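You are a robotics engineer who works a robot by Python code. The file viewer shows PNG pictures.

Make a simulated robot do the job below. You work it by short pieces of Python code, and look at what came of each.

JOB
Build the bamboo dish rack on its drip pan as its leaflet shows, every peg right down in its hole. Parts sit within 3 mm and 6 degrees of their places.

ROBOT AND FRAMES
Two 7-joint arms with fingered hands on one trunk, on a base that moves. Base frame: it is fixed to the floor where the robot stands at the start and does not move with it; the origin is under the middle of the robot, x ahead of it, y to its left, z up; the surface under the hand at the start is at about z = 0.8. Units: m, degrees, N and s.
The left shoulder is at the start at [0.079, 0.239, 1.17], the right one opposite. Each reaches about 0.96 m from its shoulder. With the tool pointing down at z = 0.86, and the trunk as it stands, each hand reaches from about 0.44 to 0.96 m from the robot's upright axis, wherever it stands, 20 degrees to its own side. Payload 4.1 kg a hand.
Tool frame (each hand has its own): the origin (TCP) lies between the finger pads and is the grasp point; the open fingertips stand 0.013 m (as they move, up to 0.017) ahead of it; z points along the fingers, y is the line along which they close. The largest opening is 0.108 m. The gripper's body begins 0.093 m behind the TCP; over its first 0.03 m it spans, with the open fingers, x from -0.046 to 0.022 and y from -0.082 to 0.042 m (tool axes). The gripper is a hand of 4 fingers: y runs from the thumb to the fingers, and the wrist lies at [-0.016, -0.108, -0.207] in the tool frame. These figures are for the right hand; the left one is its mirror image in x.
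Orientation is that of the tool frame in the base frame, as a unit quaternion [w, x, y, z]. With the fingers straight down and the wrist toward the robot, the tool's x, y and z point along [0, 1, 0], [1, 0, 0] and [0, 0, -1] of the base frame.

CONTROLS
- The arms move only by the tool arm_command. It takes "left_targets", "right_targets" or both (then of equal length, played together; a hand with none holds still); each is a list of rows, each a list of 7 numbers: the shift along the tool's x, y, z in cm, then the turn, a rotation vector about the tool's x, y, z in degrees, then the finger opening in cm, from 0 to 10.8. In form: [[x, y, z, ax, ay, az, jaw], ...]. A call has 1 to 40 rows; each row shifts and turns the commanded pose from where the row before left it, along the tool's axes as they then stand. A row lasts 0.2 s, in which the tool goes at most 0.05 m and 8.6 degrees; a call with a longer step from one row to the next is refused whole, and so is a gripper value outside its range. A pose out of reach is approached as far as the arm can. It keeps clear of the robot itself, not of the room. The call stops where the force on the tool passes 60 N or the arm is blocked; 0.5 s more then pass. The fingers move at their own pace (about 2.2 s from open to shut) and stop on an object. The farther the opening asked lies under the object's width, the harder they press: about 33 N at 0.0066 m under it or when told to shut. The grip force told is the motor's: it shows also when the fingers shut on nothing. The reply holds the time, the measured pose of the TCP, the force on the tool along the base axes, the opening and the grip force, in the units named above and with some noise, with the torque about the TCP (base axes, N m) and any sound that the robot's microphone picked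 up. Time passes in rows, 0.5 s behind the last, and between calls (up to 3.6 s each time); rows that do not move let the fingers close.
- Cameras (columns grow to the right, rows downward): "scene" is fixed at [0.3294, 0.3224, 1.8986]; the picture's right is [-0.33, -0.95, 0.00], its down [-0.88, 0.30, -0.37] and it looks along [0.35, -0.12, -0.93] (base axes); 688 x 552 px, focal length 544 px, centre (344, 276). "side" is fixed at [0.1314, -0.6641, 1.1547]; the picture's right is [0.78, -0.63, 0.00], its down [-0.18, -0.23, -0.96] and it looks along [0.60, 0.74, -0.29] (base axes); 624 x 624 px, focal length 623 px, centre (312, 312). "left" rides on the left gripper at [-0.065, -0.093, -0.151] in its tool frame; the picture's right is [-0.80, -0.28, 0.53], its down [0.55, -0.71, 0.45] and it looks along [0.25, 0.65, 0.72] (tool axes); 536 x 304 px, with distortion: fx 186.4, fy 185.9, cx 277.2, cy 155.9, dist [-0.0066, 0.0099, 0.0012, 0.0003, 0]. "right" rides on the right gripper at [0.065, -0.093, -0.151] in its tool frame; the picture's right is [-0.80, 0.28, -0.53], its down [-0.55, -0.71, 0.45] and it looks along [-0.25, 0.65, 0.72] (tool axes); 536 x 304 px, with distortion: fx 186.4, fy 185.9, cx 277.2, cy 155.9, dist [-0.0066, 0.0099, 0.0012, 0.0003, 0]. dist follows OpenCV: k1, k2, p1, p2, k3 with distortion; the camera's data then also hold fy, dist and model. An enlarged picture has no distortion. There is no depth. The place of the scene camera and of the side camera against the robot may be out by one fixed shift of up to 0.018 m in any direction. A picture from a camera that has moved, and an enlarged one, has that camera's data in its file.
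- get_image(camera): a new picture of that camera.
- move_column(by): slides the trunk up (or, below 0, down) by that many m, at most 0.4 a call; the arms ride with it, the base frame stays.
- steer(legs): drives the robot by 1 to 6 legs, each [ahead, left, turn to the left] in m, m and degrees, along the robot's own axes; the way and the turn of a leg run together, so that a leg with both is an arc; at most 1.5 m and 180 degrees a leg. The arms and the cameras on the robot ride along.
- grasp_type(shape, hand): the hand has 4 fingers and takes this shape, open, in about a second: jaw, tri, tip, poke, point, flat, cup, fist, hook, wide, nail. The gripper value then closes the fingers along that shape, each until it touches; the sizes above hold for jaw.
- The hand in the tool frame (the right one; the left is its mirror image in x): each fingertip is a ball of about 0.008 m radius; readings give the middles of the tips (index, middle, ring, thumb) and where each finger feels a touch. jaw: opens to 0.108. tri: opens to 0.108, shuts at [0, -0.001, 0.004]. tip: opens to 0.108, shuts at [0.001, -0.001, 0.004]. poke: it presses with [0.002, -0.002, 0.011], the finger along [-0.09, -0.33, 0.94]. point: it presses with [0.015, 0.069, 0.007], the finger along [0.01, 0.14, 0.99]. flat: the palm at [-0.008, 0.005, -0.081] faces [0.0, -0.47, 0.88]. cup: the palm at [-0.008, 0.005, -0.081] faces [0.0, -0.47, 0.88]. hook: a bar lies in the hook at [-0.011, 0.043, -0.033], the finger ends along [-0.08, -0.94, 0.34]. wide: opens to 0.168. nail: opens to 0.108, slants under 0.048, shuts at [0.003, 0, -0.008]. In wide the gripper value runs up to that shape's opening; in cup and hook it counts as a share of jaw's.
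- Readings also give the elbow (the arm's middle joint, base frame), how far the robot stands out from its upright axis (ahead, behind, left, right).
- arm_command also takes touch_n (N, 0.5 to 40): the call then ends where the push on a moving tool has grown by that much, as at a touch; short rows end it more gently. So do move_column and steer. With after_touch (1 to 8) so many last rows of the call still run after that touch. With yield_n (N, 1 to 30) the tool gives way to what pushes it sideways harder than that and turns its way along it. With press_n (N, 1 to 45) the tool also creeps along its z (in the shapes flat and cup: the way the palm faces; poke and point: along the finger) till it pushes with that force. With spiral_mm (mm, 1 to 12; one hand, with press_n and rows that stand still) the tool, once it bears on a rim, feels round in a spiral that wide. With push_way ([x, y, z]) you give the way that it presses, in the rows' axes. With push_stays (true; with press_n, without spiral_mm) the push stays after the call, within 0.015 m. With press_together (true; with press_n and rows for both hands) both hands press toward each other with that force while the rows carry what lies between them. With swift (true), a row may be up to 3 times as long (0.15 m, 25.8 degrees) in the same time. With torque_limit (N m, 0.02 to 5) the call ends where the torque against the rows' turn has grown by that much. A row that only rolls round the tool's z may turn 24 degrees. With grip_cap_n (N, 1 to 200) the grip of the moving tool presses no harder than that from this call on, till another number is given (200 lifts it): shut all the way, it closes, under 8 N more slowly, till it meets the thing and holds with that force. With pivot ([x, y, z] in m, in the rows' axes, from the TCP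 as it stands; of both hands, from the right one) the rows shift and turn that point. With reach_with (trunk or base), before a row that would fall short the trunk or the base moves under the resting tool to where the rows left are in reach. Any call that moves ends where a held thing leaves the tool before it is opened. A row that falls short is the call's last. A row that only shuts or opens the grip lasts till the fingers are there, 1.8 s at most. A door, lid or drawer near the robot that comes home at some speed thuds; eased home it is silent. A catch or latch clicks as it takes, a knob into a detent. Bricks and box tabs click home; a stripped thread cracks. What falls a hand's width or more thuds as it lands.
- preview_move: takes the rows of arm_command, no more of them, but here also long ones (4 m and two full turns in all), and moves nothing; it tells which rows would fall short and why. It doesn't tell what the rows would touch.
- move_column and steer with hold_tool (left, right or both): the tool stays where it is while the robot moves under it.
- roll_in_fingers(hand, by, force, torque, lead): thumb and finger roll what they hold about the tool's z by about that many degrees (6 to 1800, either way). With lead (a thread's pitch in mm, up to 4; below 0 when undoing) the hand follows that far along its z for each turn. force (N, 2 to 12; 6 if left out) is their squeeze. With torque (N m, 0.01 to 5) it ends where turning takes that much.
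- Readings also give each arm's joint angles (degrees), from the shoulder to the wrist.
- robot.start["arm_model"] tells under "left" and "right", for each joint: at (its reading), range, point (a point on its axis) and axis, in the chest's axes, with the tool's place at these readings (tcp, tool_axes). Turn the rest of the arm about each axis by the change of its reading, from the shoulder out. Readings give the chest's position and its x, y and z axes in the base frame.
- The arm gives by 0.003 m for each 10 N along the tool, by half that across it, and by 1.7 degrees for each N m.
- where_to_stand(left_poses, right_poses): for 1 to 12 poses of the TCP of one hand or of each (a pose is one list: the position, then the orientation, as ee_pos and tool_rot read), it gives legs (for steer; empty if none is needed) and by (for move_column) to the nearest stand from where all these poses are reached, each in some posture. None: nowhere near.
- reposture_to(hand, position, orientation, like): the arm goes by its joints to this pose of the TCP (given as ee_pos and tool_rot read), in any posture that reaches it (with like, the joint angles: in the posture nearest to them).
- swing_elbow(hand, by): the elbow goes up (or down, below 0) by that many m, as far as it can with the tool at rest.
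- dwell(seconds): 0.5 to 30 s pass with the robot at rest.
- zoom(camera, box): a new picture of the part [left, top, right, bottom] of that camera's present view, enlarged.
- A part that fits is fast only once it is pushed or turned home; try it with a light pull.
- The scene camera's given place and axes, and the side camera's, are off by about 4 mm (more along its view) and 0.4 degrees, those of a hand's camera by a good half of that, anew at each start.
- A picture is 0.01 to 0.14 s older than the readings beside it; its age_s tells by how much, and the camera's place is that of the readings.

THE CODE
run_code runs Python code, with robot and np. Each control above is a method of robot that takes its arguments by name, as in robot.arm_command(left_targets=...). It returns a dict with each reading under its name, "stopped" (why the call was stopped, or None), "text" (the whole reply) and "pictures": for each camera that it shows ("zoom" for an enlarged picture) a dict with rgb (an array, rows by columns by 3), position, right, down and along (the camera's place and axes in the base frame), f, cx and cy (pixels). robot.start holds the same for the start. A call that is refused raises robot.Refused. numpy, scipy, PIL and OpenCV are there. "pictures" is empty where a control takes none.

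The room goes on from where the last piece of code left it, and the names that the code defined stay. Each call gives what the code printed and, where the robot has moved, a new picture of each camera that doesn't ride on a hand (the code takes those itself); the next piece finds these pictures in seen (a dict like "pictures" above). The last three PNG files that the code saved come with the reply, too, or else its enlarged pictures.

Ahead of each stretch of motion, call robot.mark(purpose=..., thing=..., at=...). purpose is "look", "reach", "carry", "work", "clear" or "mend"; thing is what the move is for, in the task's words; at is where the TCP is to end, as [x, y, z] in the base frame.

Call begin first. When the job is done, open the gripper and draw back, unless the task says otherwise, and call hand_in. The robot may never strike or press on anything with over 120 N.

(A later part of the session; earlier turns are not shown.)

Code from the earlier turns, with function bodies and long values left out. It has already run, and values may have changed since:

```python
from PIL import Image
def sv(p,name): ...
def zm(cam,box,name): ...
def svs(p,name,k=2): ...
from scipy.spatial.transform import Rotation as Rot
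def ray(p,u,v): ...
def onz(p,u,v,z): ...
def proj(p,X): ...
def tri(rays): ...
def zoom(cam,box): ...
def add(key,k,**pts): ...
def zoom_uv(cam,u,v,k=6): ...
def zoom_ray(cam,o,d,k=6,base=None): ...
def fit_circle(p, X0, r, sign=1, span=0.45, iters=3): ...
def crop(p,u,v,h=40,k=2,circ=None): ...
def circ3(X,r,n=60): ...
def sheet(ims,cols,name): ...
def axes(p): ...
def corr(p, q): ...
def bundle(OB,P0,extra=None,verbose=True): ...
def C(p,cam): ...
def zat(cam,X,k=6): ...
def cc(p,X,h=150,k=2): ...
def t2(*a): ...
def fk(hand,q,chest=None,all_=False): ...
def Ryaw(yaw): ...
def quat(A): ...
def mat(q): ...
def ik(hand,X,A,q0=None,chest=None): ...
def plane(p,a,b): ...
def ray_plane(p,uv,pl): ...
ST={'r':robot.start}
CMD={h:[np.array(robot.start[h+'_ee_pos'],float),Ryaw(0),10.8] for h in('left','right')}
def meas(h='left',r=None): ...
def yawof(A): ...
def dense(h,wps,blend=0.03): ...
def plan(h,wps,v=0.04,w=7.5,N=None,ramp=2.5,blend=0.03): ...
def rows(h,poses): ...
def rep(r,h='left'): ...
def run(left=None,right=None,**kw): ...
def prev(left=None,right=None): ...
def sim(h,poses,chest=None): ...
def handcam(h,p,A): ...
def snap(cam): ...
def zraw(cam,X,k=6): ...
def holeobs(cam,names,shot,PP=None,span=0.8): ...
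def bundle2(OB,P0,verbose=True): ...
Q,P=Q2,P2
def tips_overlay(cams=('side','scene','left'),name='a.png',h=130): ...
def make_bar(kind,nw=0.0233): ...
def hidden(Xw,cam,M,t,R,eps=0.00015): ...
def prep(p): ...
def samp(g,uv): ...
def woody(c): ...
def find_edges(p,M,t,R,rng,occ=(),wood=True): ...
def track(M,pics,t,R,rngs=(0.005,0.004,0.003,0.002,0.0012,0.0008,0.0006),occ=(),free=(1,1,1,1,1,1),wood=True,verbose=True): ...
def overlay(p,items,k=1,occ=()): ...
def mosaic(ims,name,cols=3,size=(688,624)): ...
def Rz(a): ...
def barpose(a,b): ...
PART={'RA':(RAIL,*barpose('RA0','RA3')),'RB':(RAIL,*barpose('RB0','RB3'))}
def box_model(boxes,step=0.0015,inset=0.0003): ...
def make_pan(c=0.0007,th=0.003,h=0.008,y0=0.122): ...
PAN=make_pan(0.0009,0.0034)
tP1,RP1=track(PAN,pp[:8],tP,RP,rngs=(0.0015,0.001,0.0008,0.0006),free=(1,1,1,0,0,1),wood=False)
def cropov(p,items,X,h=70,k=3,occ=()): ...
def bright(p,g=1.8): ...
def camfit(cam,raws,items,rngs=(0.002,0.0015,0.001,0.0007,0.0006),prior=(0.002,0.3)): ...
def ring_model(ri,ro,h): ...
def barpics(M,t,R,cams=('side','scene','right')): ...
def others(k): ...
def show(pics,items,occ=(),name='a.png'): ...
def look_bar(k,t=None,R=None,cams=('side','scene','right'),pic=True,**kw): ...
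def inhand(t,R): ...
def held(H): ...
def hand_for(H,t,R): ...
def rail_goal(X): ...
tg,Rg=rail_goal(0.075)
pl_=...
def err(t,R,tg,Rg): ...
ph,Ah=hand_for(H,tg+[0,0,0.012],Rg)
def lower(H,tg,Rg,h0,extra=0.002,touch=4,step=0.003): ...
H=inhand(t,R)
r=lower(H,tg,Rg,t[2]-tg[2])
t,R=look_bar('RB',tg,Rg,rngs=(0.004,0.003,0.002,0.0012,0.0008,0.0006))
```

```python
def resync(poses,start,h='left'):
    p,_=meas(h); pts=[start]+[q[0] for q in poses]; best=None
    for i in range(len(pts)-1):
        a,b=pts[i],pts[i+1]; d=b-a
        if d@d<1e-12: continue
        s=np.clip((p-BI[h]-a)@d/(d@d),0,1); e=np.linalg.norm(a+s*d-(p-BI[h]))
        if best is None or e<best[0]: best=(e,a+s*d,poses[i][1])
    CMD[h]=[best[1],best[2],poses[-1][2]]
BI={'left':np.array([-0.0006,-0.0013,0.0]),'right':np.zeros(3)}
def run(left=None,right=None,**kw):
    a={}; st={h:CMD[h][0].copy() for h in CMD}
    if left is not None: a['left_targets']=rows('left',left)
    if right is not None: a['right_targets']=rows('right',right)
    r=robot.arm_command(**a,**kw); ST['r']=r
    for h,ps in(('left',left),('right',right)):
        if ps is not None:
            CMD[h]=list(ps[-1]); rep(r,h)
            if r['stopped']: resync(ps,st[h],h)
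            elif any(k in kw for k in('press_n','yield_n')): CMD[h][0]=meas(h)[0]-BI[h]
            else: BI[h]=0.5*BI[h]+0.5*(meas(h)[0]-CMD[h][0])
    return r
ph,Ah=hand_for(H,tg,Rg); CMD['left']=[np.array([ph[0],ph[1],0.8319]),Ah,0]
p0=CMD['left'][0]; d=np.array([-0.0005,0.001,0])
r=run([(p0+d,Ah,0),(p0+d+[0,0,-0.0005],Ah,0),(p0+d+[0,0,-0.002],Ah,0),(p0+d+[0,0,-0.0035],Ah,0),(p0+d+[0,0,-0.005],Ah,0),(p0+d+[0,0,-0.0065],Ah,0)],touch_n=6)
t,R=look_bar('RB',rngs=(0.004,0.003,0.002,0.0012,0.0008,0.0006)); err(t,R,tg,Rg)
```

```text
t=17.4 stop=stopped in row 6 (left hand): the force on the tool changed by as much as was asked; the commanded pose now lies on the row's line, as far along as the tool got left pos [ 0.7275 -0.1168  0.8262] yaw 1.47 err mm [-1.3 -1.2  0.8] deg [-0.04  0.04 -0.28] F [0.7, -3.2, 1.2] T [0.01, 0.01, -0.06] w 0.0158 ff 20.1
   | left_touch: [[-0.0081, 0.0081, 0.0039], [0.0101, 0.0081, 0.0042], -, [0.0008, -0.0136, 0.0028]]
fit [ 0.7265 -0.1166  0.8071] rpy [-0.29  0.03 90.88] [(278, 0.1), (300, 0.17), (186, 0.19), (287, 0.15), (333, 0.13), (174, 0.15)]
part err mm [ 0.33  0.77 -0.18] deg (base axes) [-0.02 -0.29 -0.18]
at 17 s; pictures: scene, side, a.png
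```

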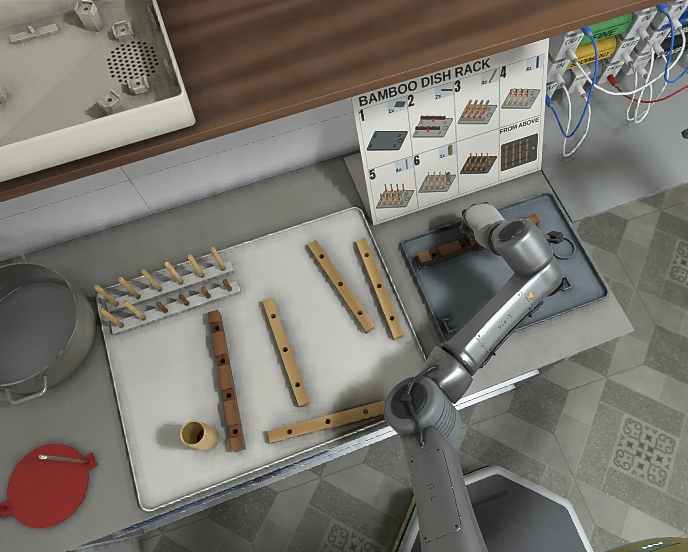

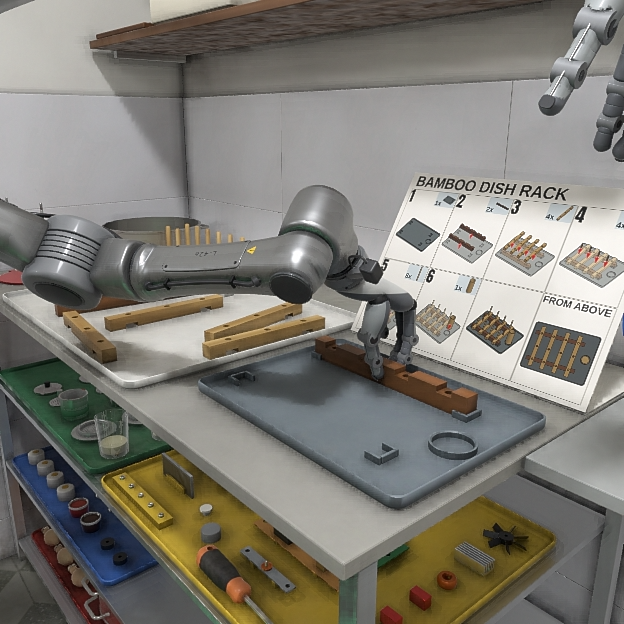

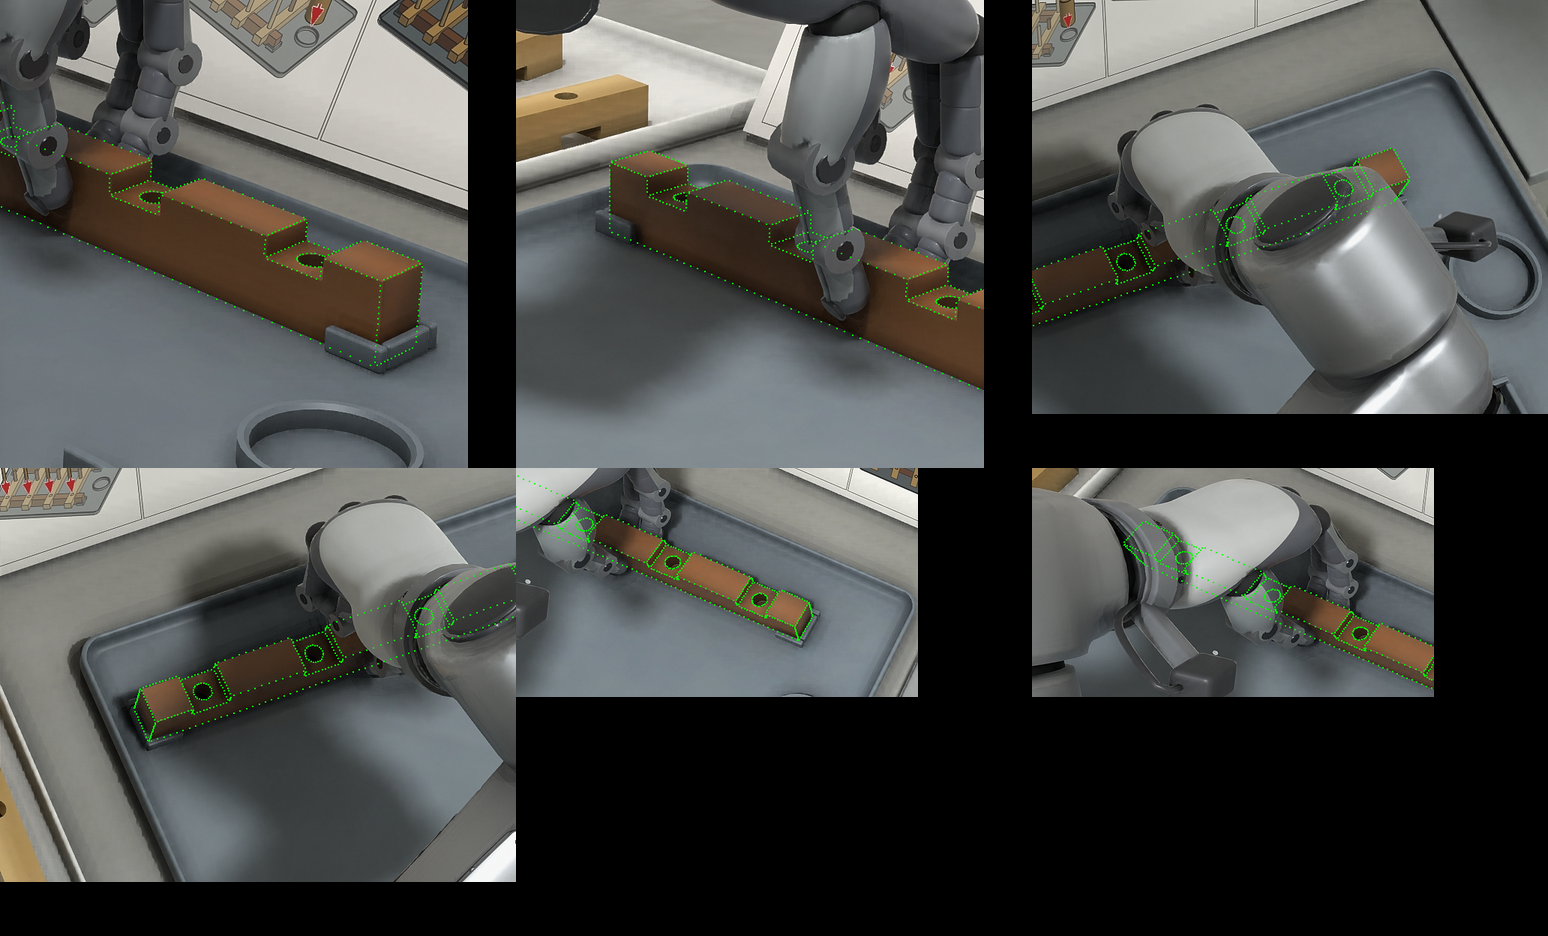

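```python
def release(w=3.8,**kw):
    p,A,_=CMD['left']; return run([(p,A,w)],**kw)
def pickyaw(R,ref=-90):
    y=np.degrees(np.arctan2(R[1,0],R[0,0]))-90
    return (y-ref+90)%180-90+ref
def elbows(poses,chest=None):
    q=np.array(ST['r']['left_joint angles'],float); out=[]; mx=0
    for p,A,_ in poses:
        q,e=ik('left',p,A,q,chest); mx=max(mx,e); out.append(fk('left',q,chest,True)[2][3])
    out=np.array(out); print('lowest elbow',out[out[:,2].argmin()],'last',out[-1],'q',np.round(q),'maxerr',round(mx,1))
def ok(poses):
    t=robot.preview_move(left_targets=rows('left',poses))['text'].split('\n')[0]; print(len(poses),t); return 'every row' in t
M,t,R=PART['RA']; y=pickyaw(R); g=np.array([t[0],t[1],0.826])-BI['left']*[1,1,0]
p0,A0,_=CMD['left']
robot.mark(purpose='clear',thing='first rail',at=[float(p0[0]),float(p0[1]),0.89])
release()
pl_=plan('left',[(p0+[0,0,0.07],A0,3.8,0.04),(g+[0,0,0.085],y,3.8,0.05),(g,y,3.8)])
elbows(pl_)
if ok(pl_):
    robot.mark(purpose='reach',thing='second rail',at=[float(x) for x in g])
    r=run(pl_); print(r['left_elbow'])
t,R=look_bar('RB',rngs=(0.002,0.0012,0.0008,0.0006)); err(t,R,tg,Rg)
```

```text
t=19.1 stop=None left pos [ 0.727  -0.1158  0.8267] yaw 1.63 err mm [-1.8 -0.2  0.5] deg [ 0.21 -0.04 -0.12] F [-0.1, 0.4, -0.3] T [-0.02, 0.04, -0.01] w 0.0373 ff 0.0
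   | left_mean force: [0.3, -0.87, 0.24]
   | right_mean force: [-0.06, 0.25, -0.34]
lowest elbow [0.403  0.3087 0.9705] last [0.3013 0.5235 1.0362] q [ 40.  56. -20.  67.  98. -98. -86.] maxerr 0.0
21 every row is in reach
t=24.1 stop=None left pos [0.6159 0.4785 0.827 ] yaw -94.47 err mm [ 1.  -0.5  1. ] deg [0.24 0.22 0.03] F [0.4, 0.5, 0.2] T [-0.01, 0.01, 0.01] w 0.0373 ff 0.0
[0.2963, 0.5334, 1.0473]
fit [ 0.7267 -0.1165  0.8069] rpy [-0.28 -0.04 91.06] [(340, 0.08), (347, 0.09), (446, 0.12), (433, 0.1), (351, 1.16), (340, 1.16)]
part err mm [ 0.48  0.81 -0.35] deg (base axes) [ 0.05 -0.28 -0.  ]
at 24 s; pictures: scene, side, a.png
```

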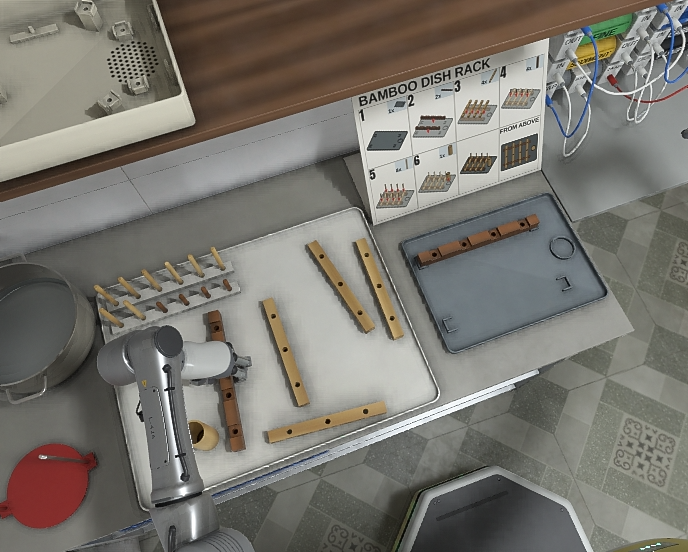

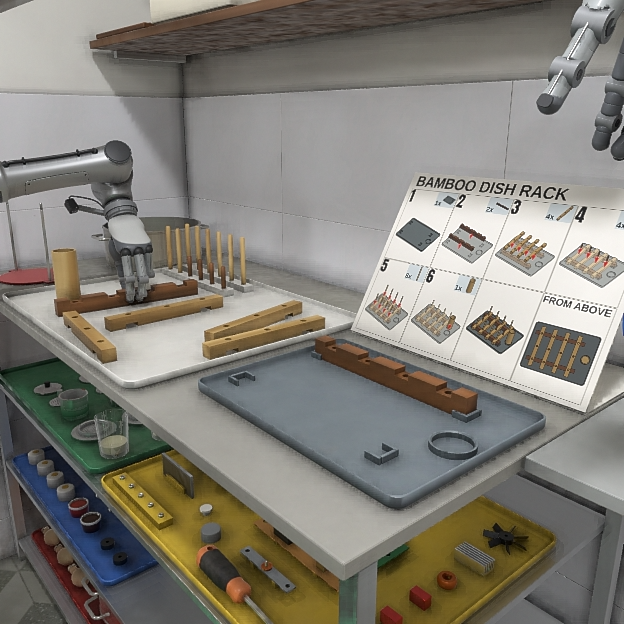

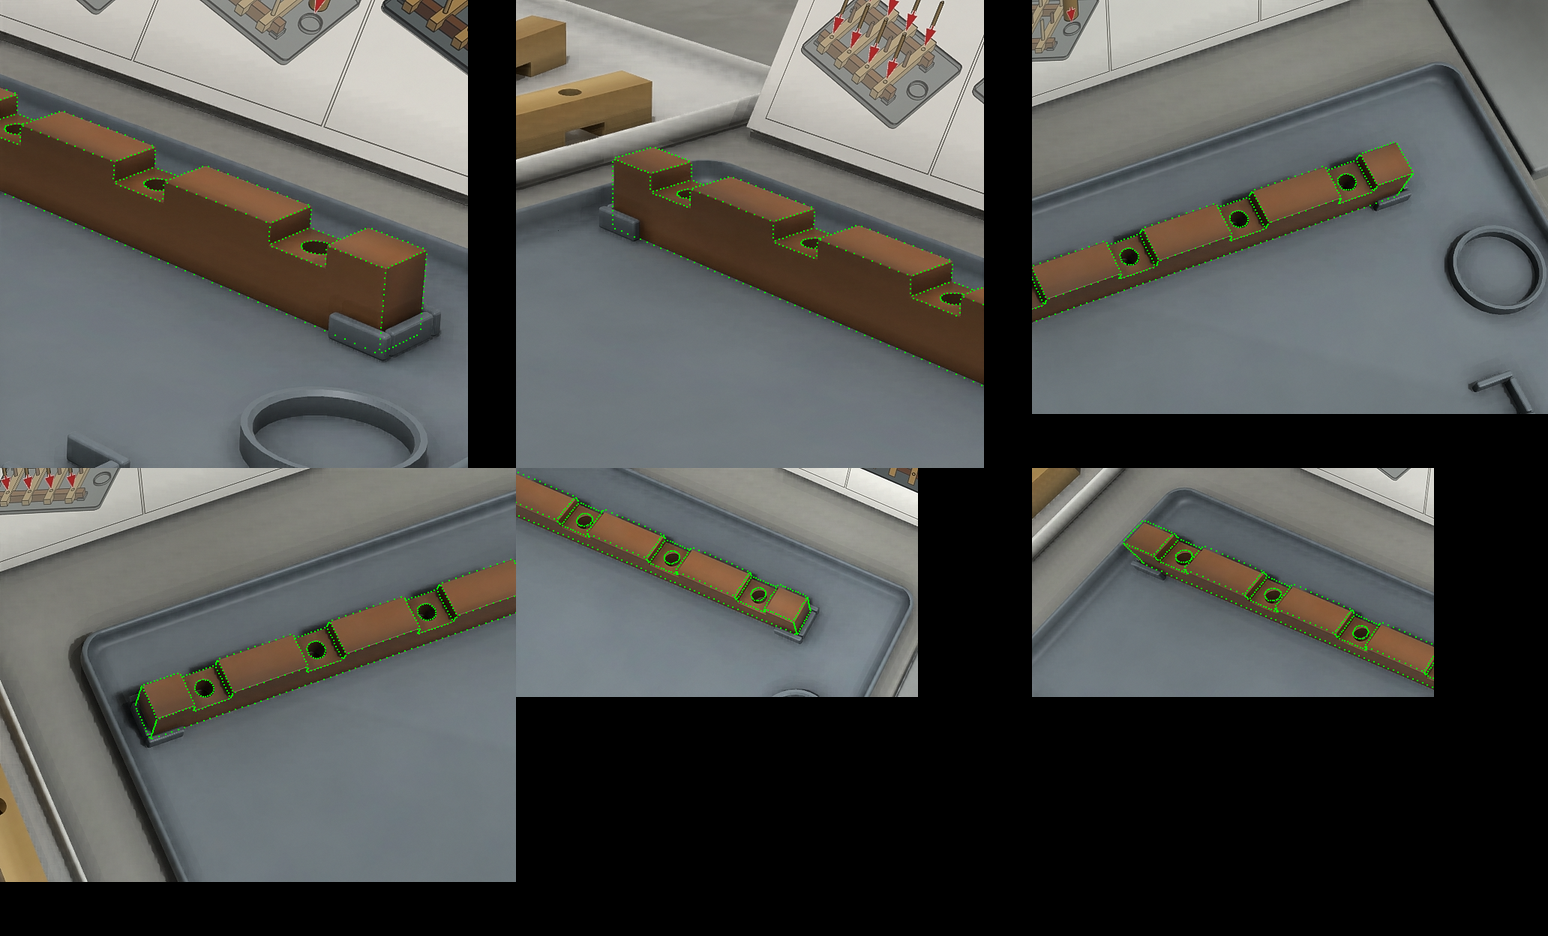

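```python
def look_pan(occ):
    global tP1,RP1
    cs=[tP1+RP1@np.array([X,Y,0.005]) for X in(-0.075,0.075) for Y in(0.133,-0.133)]
    pp=[zat(c,X) for c in('scene','side') for X in cs]
    t,R=track(PAN,pp,tP1,RP1,rngs=(0.0015,0.001,0.0008,0.0006),free=(1,1,0,0,0,1),wood=False,occ=occ); err(t,R,tP1,RP1); return t,R,pp,cs
t,R,pp,cs=look_pan([PART['RB']])
sheet([cropov(bright(p),[(PAN,t,R)],cs[i%4],h=(60 if i<4 else 120),k=(3 if i<4 else 2),occ=[PART['RB']]).resize((360,360)) for i,p in enumerate(pp)],4,'b.png')
tP1,RP1=t,R
t,R=look_bar('RB',cams=('side','scene'),rngs=(0.001,0.0008,0.0006),pic=False); err(t,R,*rail_goal(0.075))
p,A,_=CMD['left']; r=run([(p,A,0.0)],grip_cap_n=20); print(r['left_fingertips'])
t,R=look_bar('RA',cams=('side','scene','left'))
```

```text
fit [ 0.6513 -0.1187  0.8073] rpy [0.   0.   1.06] [(153, 0.09), (151, 0.15), (120, 0.1), (60, 0.09), (137, 0.18), (160, 0.19), (61, 0.18), (106, 0.15)]
part err mm [0.05 0.   0.  ] deg (base axes) [ 0.  0. -0.]
fit [ 0.7268 -0.1165  0.8069] rpy [-0.47 -0.04 91.06] [(343, 0.1), (350, 0.13), (452, 0.09), (433, 0.1)]
part err mm [ 0.55  0.84 -0.35] deg (base axes) [ 0.05 -0.47 -0.  ]
t=25.4 stop=None left pos [0.616  0.4786 0.827 ] yaw -94.47 err mm [ 1.1 -0.4  1. ] deg [0.24 0.22 0.03] F [0.6, -0.5, -1.0] T [-0.02, -0.02, 0.04] w 0.0181 ff 19.8
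   | left_mean force: [0.0, -0.03, 0.32]
   | left_touch: [[-0.0091, 0.0089, 0.0037], [0.009, 0.0085, 0.0043], -, [0.0012, -0.0133, 0.003]]
   | right_mean force: [-0.12, 0.04, 0.04]
[[-0.009, 0.0143, 0.0038], [0.0086, 0.0139, 0.0038], [0.0274, -0.0062, -0.0605], [0.001, -0.019, 0.0029]]
fit [0.6145 0.4821 0.8062] rpy [-0.14  0.01 -3.8 ] [(372, 0.15), (352, 0.11), (300, 0.12), (237, 0.11), (154, 0.57)]
at 25 s; pictures: scene, side, b.png, a.png
```

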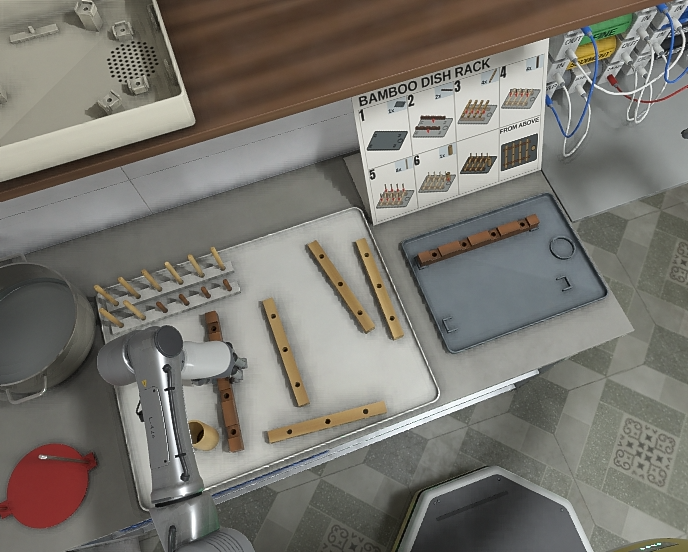

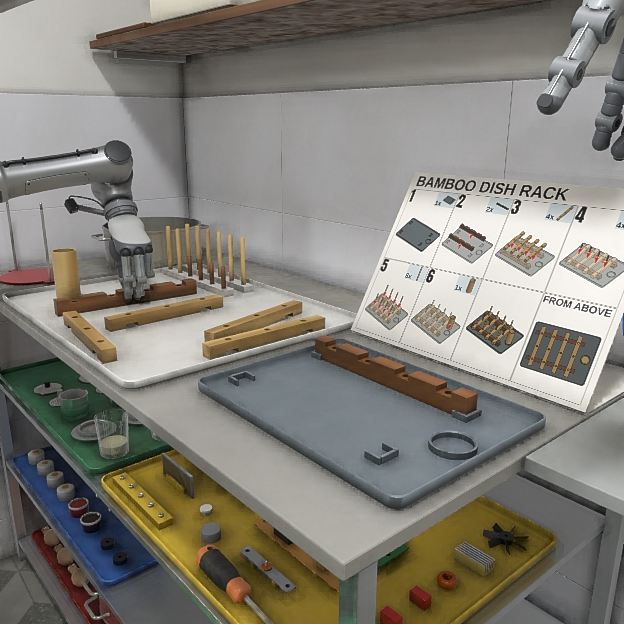

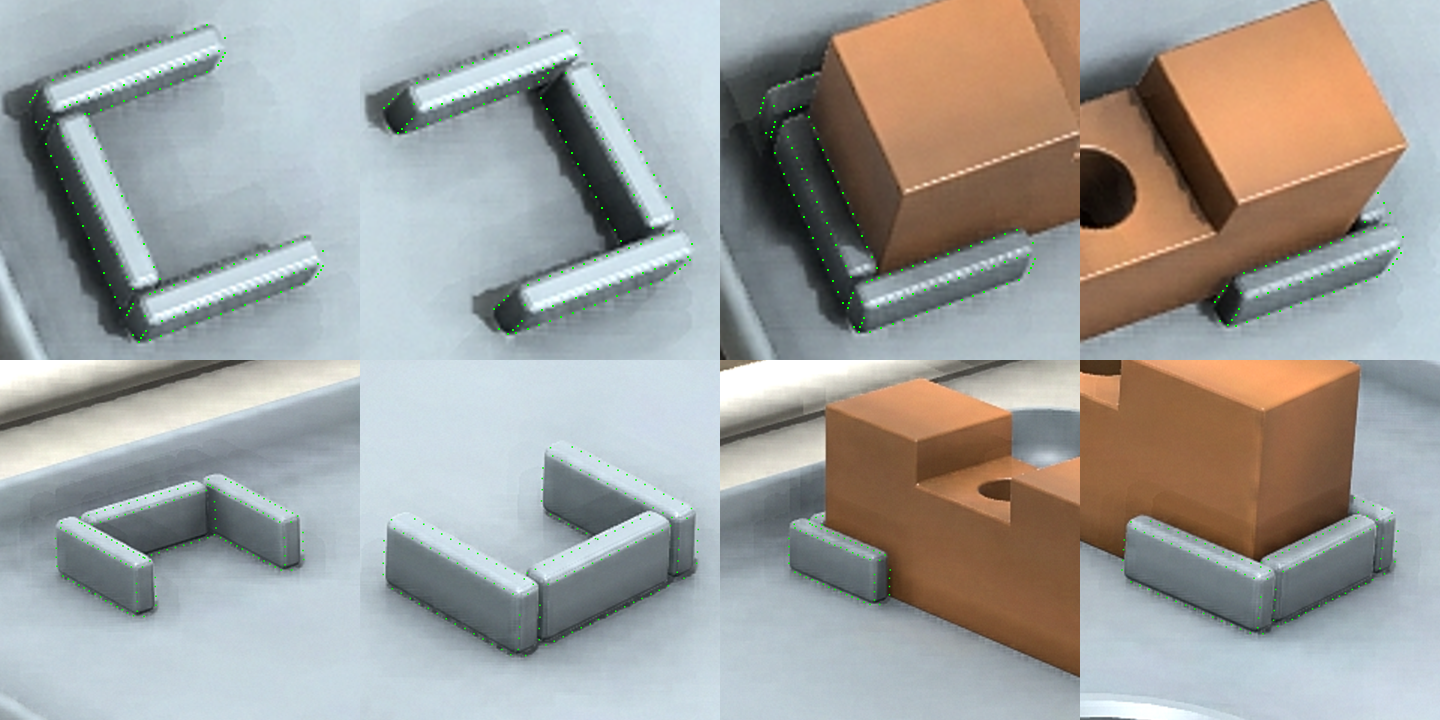

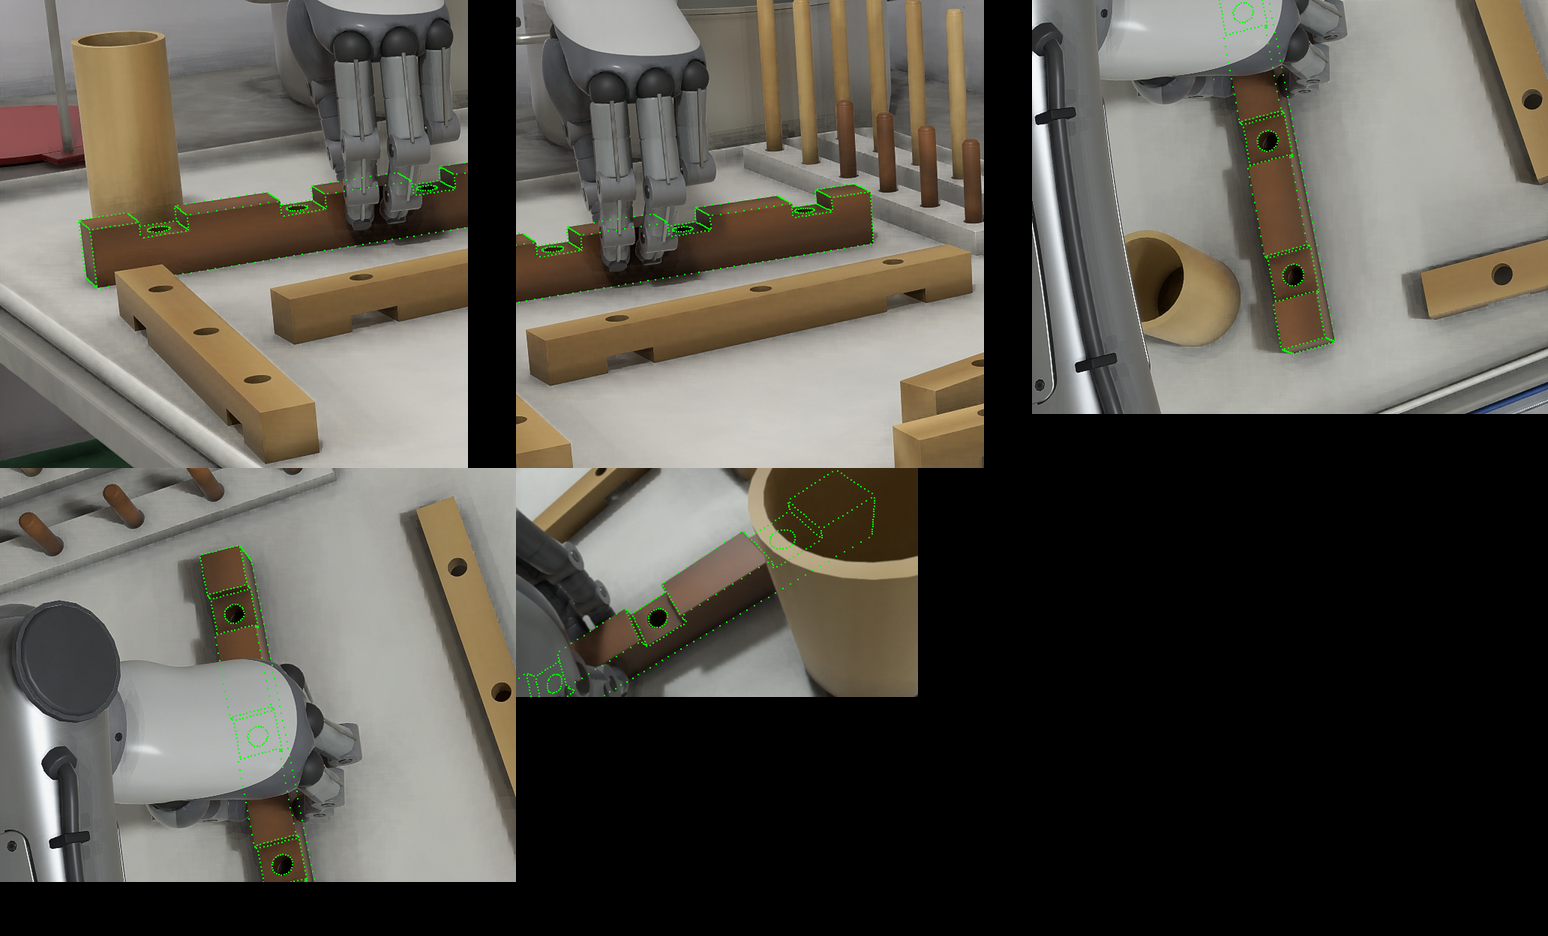

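```python
QR0=Q['right'].copy()
ONPAN=['RB']
def retie(exclude=None):
    snap('right'); Q['right']=QR0.copy()
    raws=[zraw('right',tP1+RP1@np.array([X,Y,0.015]),4) for X in(-0.075,0.075) for Y in(0.09,-0.09)]
    Q['right']=camfit('right',raws,[(PAN,tP1,RP1,False)]+[PART[k]+(True,) for k in ONPAN if k!=exclude],rngs=(0.003,0.002,0.0012,0.0008,0.0006),prior=(0.001,0.15))
H=inhand(t,R); print(H[0])
tg,Rg=rail_goal(-0.075); tg=tg+[0.0001,0.0002,-0.0003]
ph,Ah=hand_for(H,tg+[0,0,0.017],Rg); print(ph,yawof(Ah))
p0,A0,_=CMD['left']; y0=yawof(A0)
pl_=plan('left',[(p0+[0,0,0.06],A0,0,0.035),([p0[0]-0.003,p0[1]-0.12,0.895],y0+12,0,0.05),(ph+[0,0.0,0.045],Ah,0,0.04),(ph,Ah,0)],v=0.04,w=6.5)
elbows(pl_); ok(pl_)
```

```text
[-0.0006 -0.0031  0.0198]
[ 0.5795 -0.1192  0.8438] 0.35823279508161343
lowest elbow [0.3673 0.1901 0.9184] last [0.3673 0.1901 0.9184] q [  48.    3.  -59.   98.    8. -103.   73.] maxerr 0.0
21 every row is in reach
at 25 s; pictures: scene, side
```

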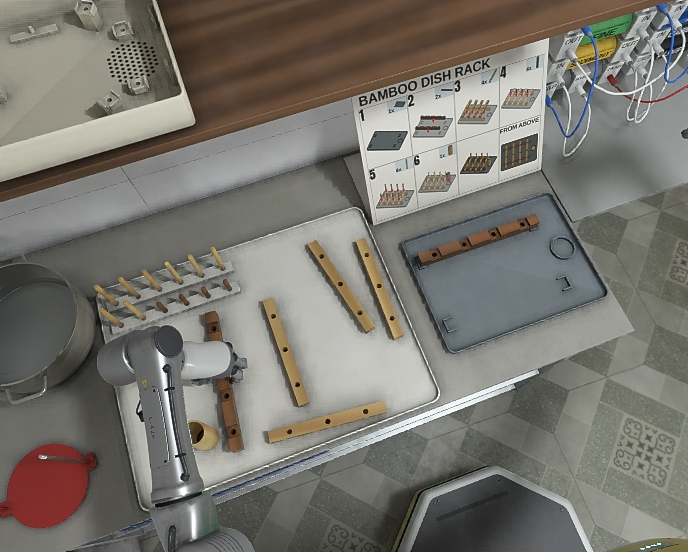

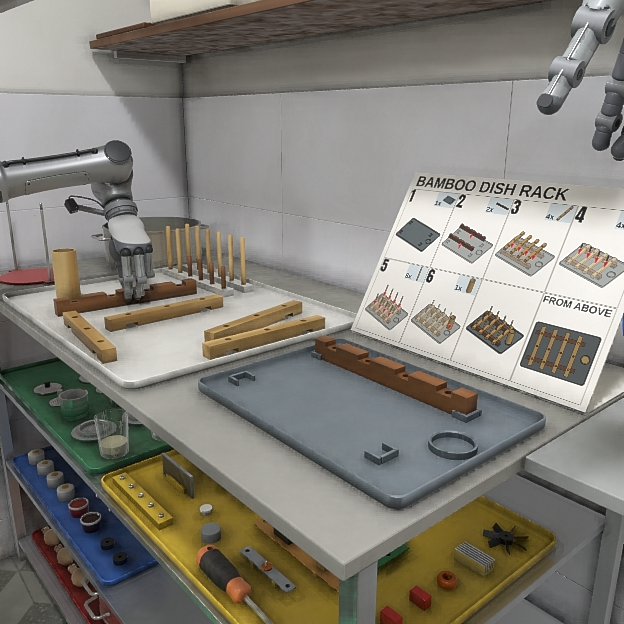

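```python
robot.mark(purpose='carry',thing='second rail',at=[float(x) for x in ph-[0,0,0.017]])
r=run(pl_); print(r['left_elbow'],r['left_fingertips'])
retie()
t,R=look_bar('RA',*held(H)); err(t,R,tg,Rg)
```

```text
t=30.9 stop=None left pos [ 0.5789 -0.1196  0.8441] yaw 0.16 err mm [-0.6 -0.4  0.3] deg [ 0.23  0.27 -0.2 ] F [0.4, 0.3, -1.0] T [-0.01, 0.01, 0.02] w 0.0153 ff 20.3
   | left_touch: [[-0.0104, 0.0086, 0.0042], [0.0092, 0.0089, 0.0042], -, [0.0006, -0.0134, 0.0036]]
[0.4174, 0.2239, 0.9774] [[-0.0102, 0.0138, 0.0038], [0.01, 0.0138, 0.0039], [0.0269, -0.0047, -0.0709], [0.001, -0.0183, 0.0031]]
camfit right [0.1135 0.076  0.9035] [ 0.0411 -0.0234 -0.0685] med 0.10857131372089693 1387
fit [ 0.5766 -0.119   0.8215] rpy [ 0.96 -0.03 90.53] [(308, 0.14), (286, 0.17), (275, 0.18), (312, 0.13), (409, 0.12), (228, 0.11)]
part err mm [ 0.21  0.88 14.52] deg (base axes) [ 0.01  0.96 -0.53]
at 31 s; pictures: scene, side, a.png
```

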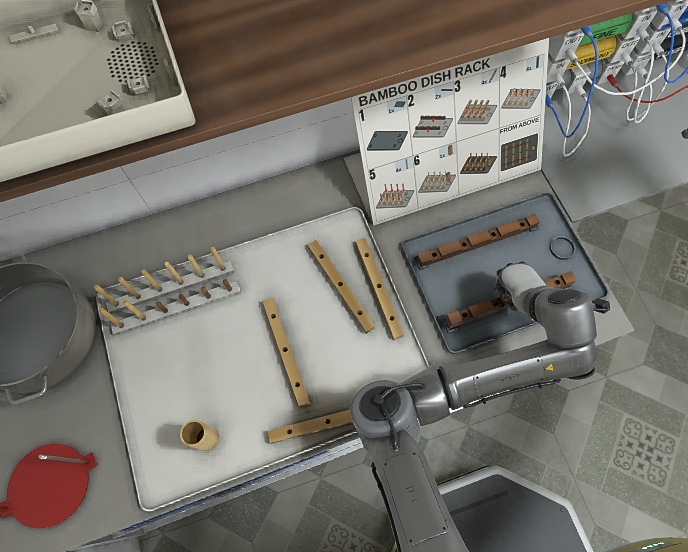

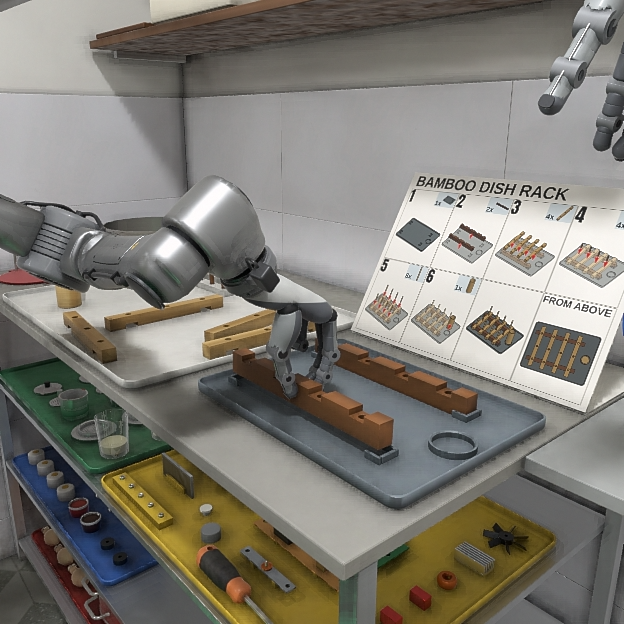

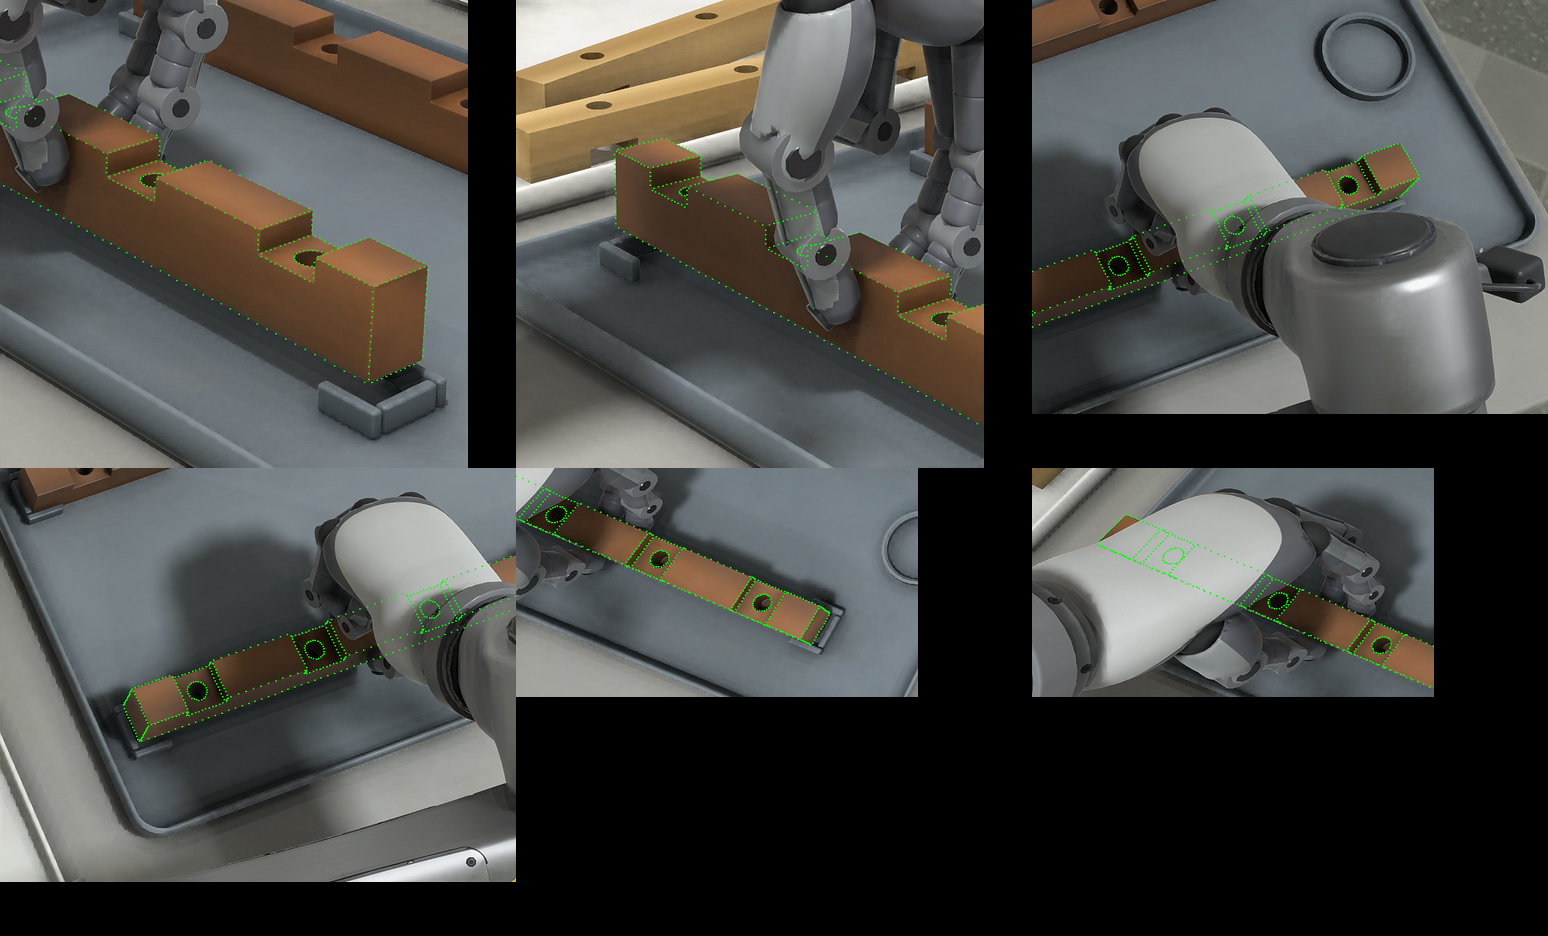

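```python
FINE=(0.002,0.0012,0.0008,0.0006)
def ends_err(t,R,tg,Rg,L):
    e=[Rg.T@((t+R@np.array([s*L,0,0]))-(tg+Rg@np.array([s*L,0,0])))*1000 for s in(-1,1)]; print('ends (along,across,up) mm',np.round(e[0],2),np.round(e[1],2)); return np.array(e)
H=inhand(t,R); ph,Ah=hand_for(H,tg+[0,0,0.0108],Rg)
r=run(plan('left',[(ph,Ah,0)],N=2))
retie(); t,R=look_bar('RA',*held(H),rngs=FINE,pic=False); err(t,R,tg,Rg); e=ends_err(t,R,tg,Rg,0.14)
if np.abs(e[:,:2]).max()<0.9:
    H=inhand(t,R); r=lower(H,tg,Rg,t[2]-tg[2],touch=5)
    retie(); t,R=look_bar('RA',tg,Rg,rngs=(0.005,0.003)+FINE); err(t,R,tg,Rg); ends_err(t,R,tg,Rg,0.14)
```

```text
t=31.8 stop=None left pos [ 0.5784 -0.1198  0.8409] yaw 0.73 err mm [-0.5  0.3  0.8] deg [ 0.01  0.18 -0.16] F [-0.1, 0.1, -0.8] T [0.03, -0.01, 0.01] w 0.0153 ff 20.0
   | left_touch: [[-0.0099, 0.0093, 0.0036], [0.0092, 0.0099, 0.0044], -, [0.0005, -0.0134, 0.003]]
camfit right [-0.1072  0.6217  0.7188] [ 0.1029  0.0061 -0.0668] med 0.10908738222473477 1368
fit [ 0.5773 -0.1208  0.8187] rpy [ 0.16  0.13 91.05] [(305, 0.12), (284, 0.17), (288, 0.18), (310, 0.11), (408, 0.11), (231, 0.11)]
part err mm [ 0.93 -0.84 11.7 ] deg (base axes) [-0.14  0.15 -0.  ]
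ends (along,across,up) mm [-0.86 -0.91 12.02] [-0.86 -0.93 11.37]
at 32 s; pictures: scene, side, 276_zoom.png, 277_zoom.png, 278_zoom.png
```

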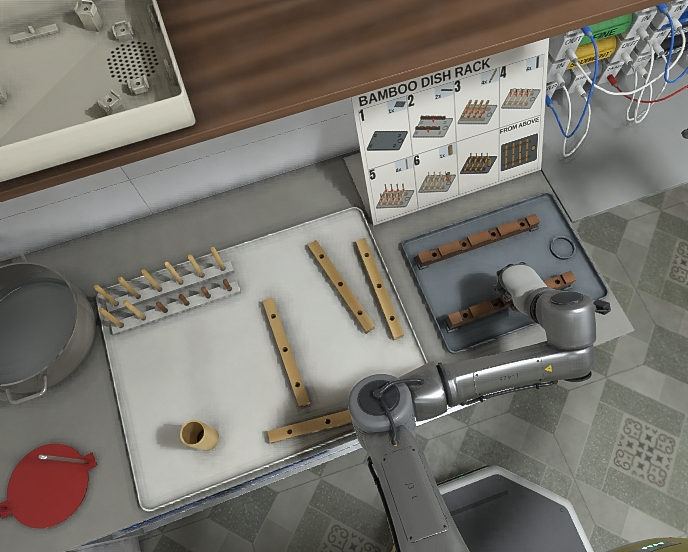

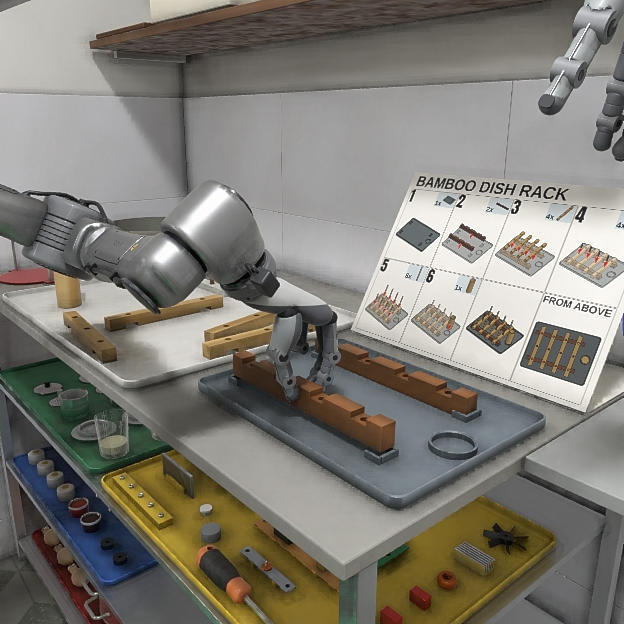

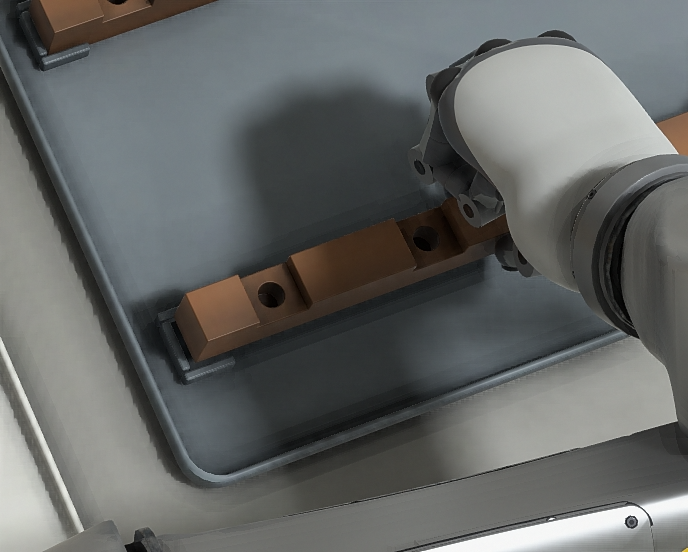

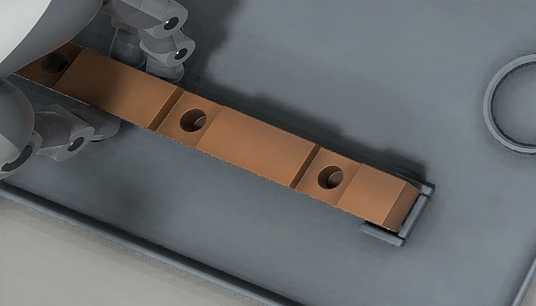

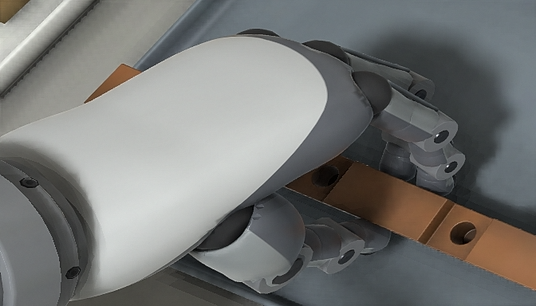

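```python
import os
def tiny(): Image.new('RGB',(8,8)).save('z.png')
H=inhand(t-0.25*(t-tg)*[1,1,0],R); r=lower(H,tg,Rg,t[2]-tg[2],touch=5)
retie(); t,R=look_bar('RA',tg,Rg,rngs=(0.005,0.003)+FINE); err(t,R,tg,Rg); ends_err(t,R,tg,Rg,0.14)
```

```text
t=33.8 stop=stopped in row 6 (left hand): the force on the tool changed by as much as was asked; the commanded pose now lies on the row's line, as far along as the tool got left pos [ 0.5775 -0.12    0.828 ] yaw 0.65 err mm [-0.7 -0.5  1.6] deg [ 0.2  -0.15 -0.24] F [-1.6, -1.4, 0.3] T [-0.03, 0.02, -0.04] w 0.0151 ff 19.9
   | left_touch: [[-0.0108, 0.0088, 0.0044], [0.0095, 0.0091, 0.0039], -, [0.0009, -0.0134, 0.0034]]
camfit right [-0.2218  1.3949  1.0981] [ 0.1828  0.0003 -0.0584] med 0.11328130255749891 1428
fit [ 0.5769 -0.1195  0.8069] rpy [-0.21 -0.02 91.05] [(287, 0.1), (283, 0.15), (280, 0.13), (288, 0.13), (389, 0.11), (231, 0.1)]
part err mm [ 0.48  0.4  -0.08] deg (base axes) [ 0.02 -0.21 -0.01]
ends (along,across,up) mm [ 0.39 -0.47 -0.13] [ 0.39 -0.51 -0.03]
at 34 s; pictures: scene, side, a.png
```

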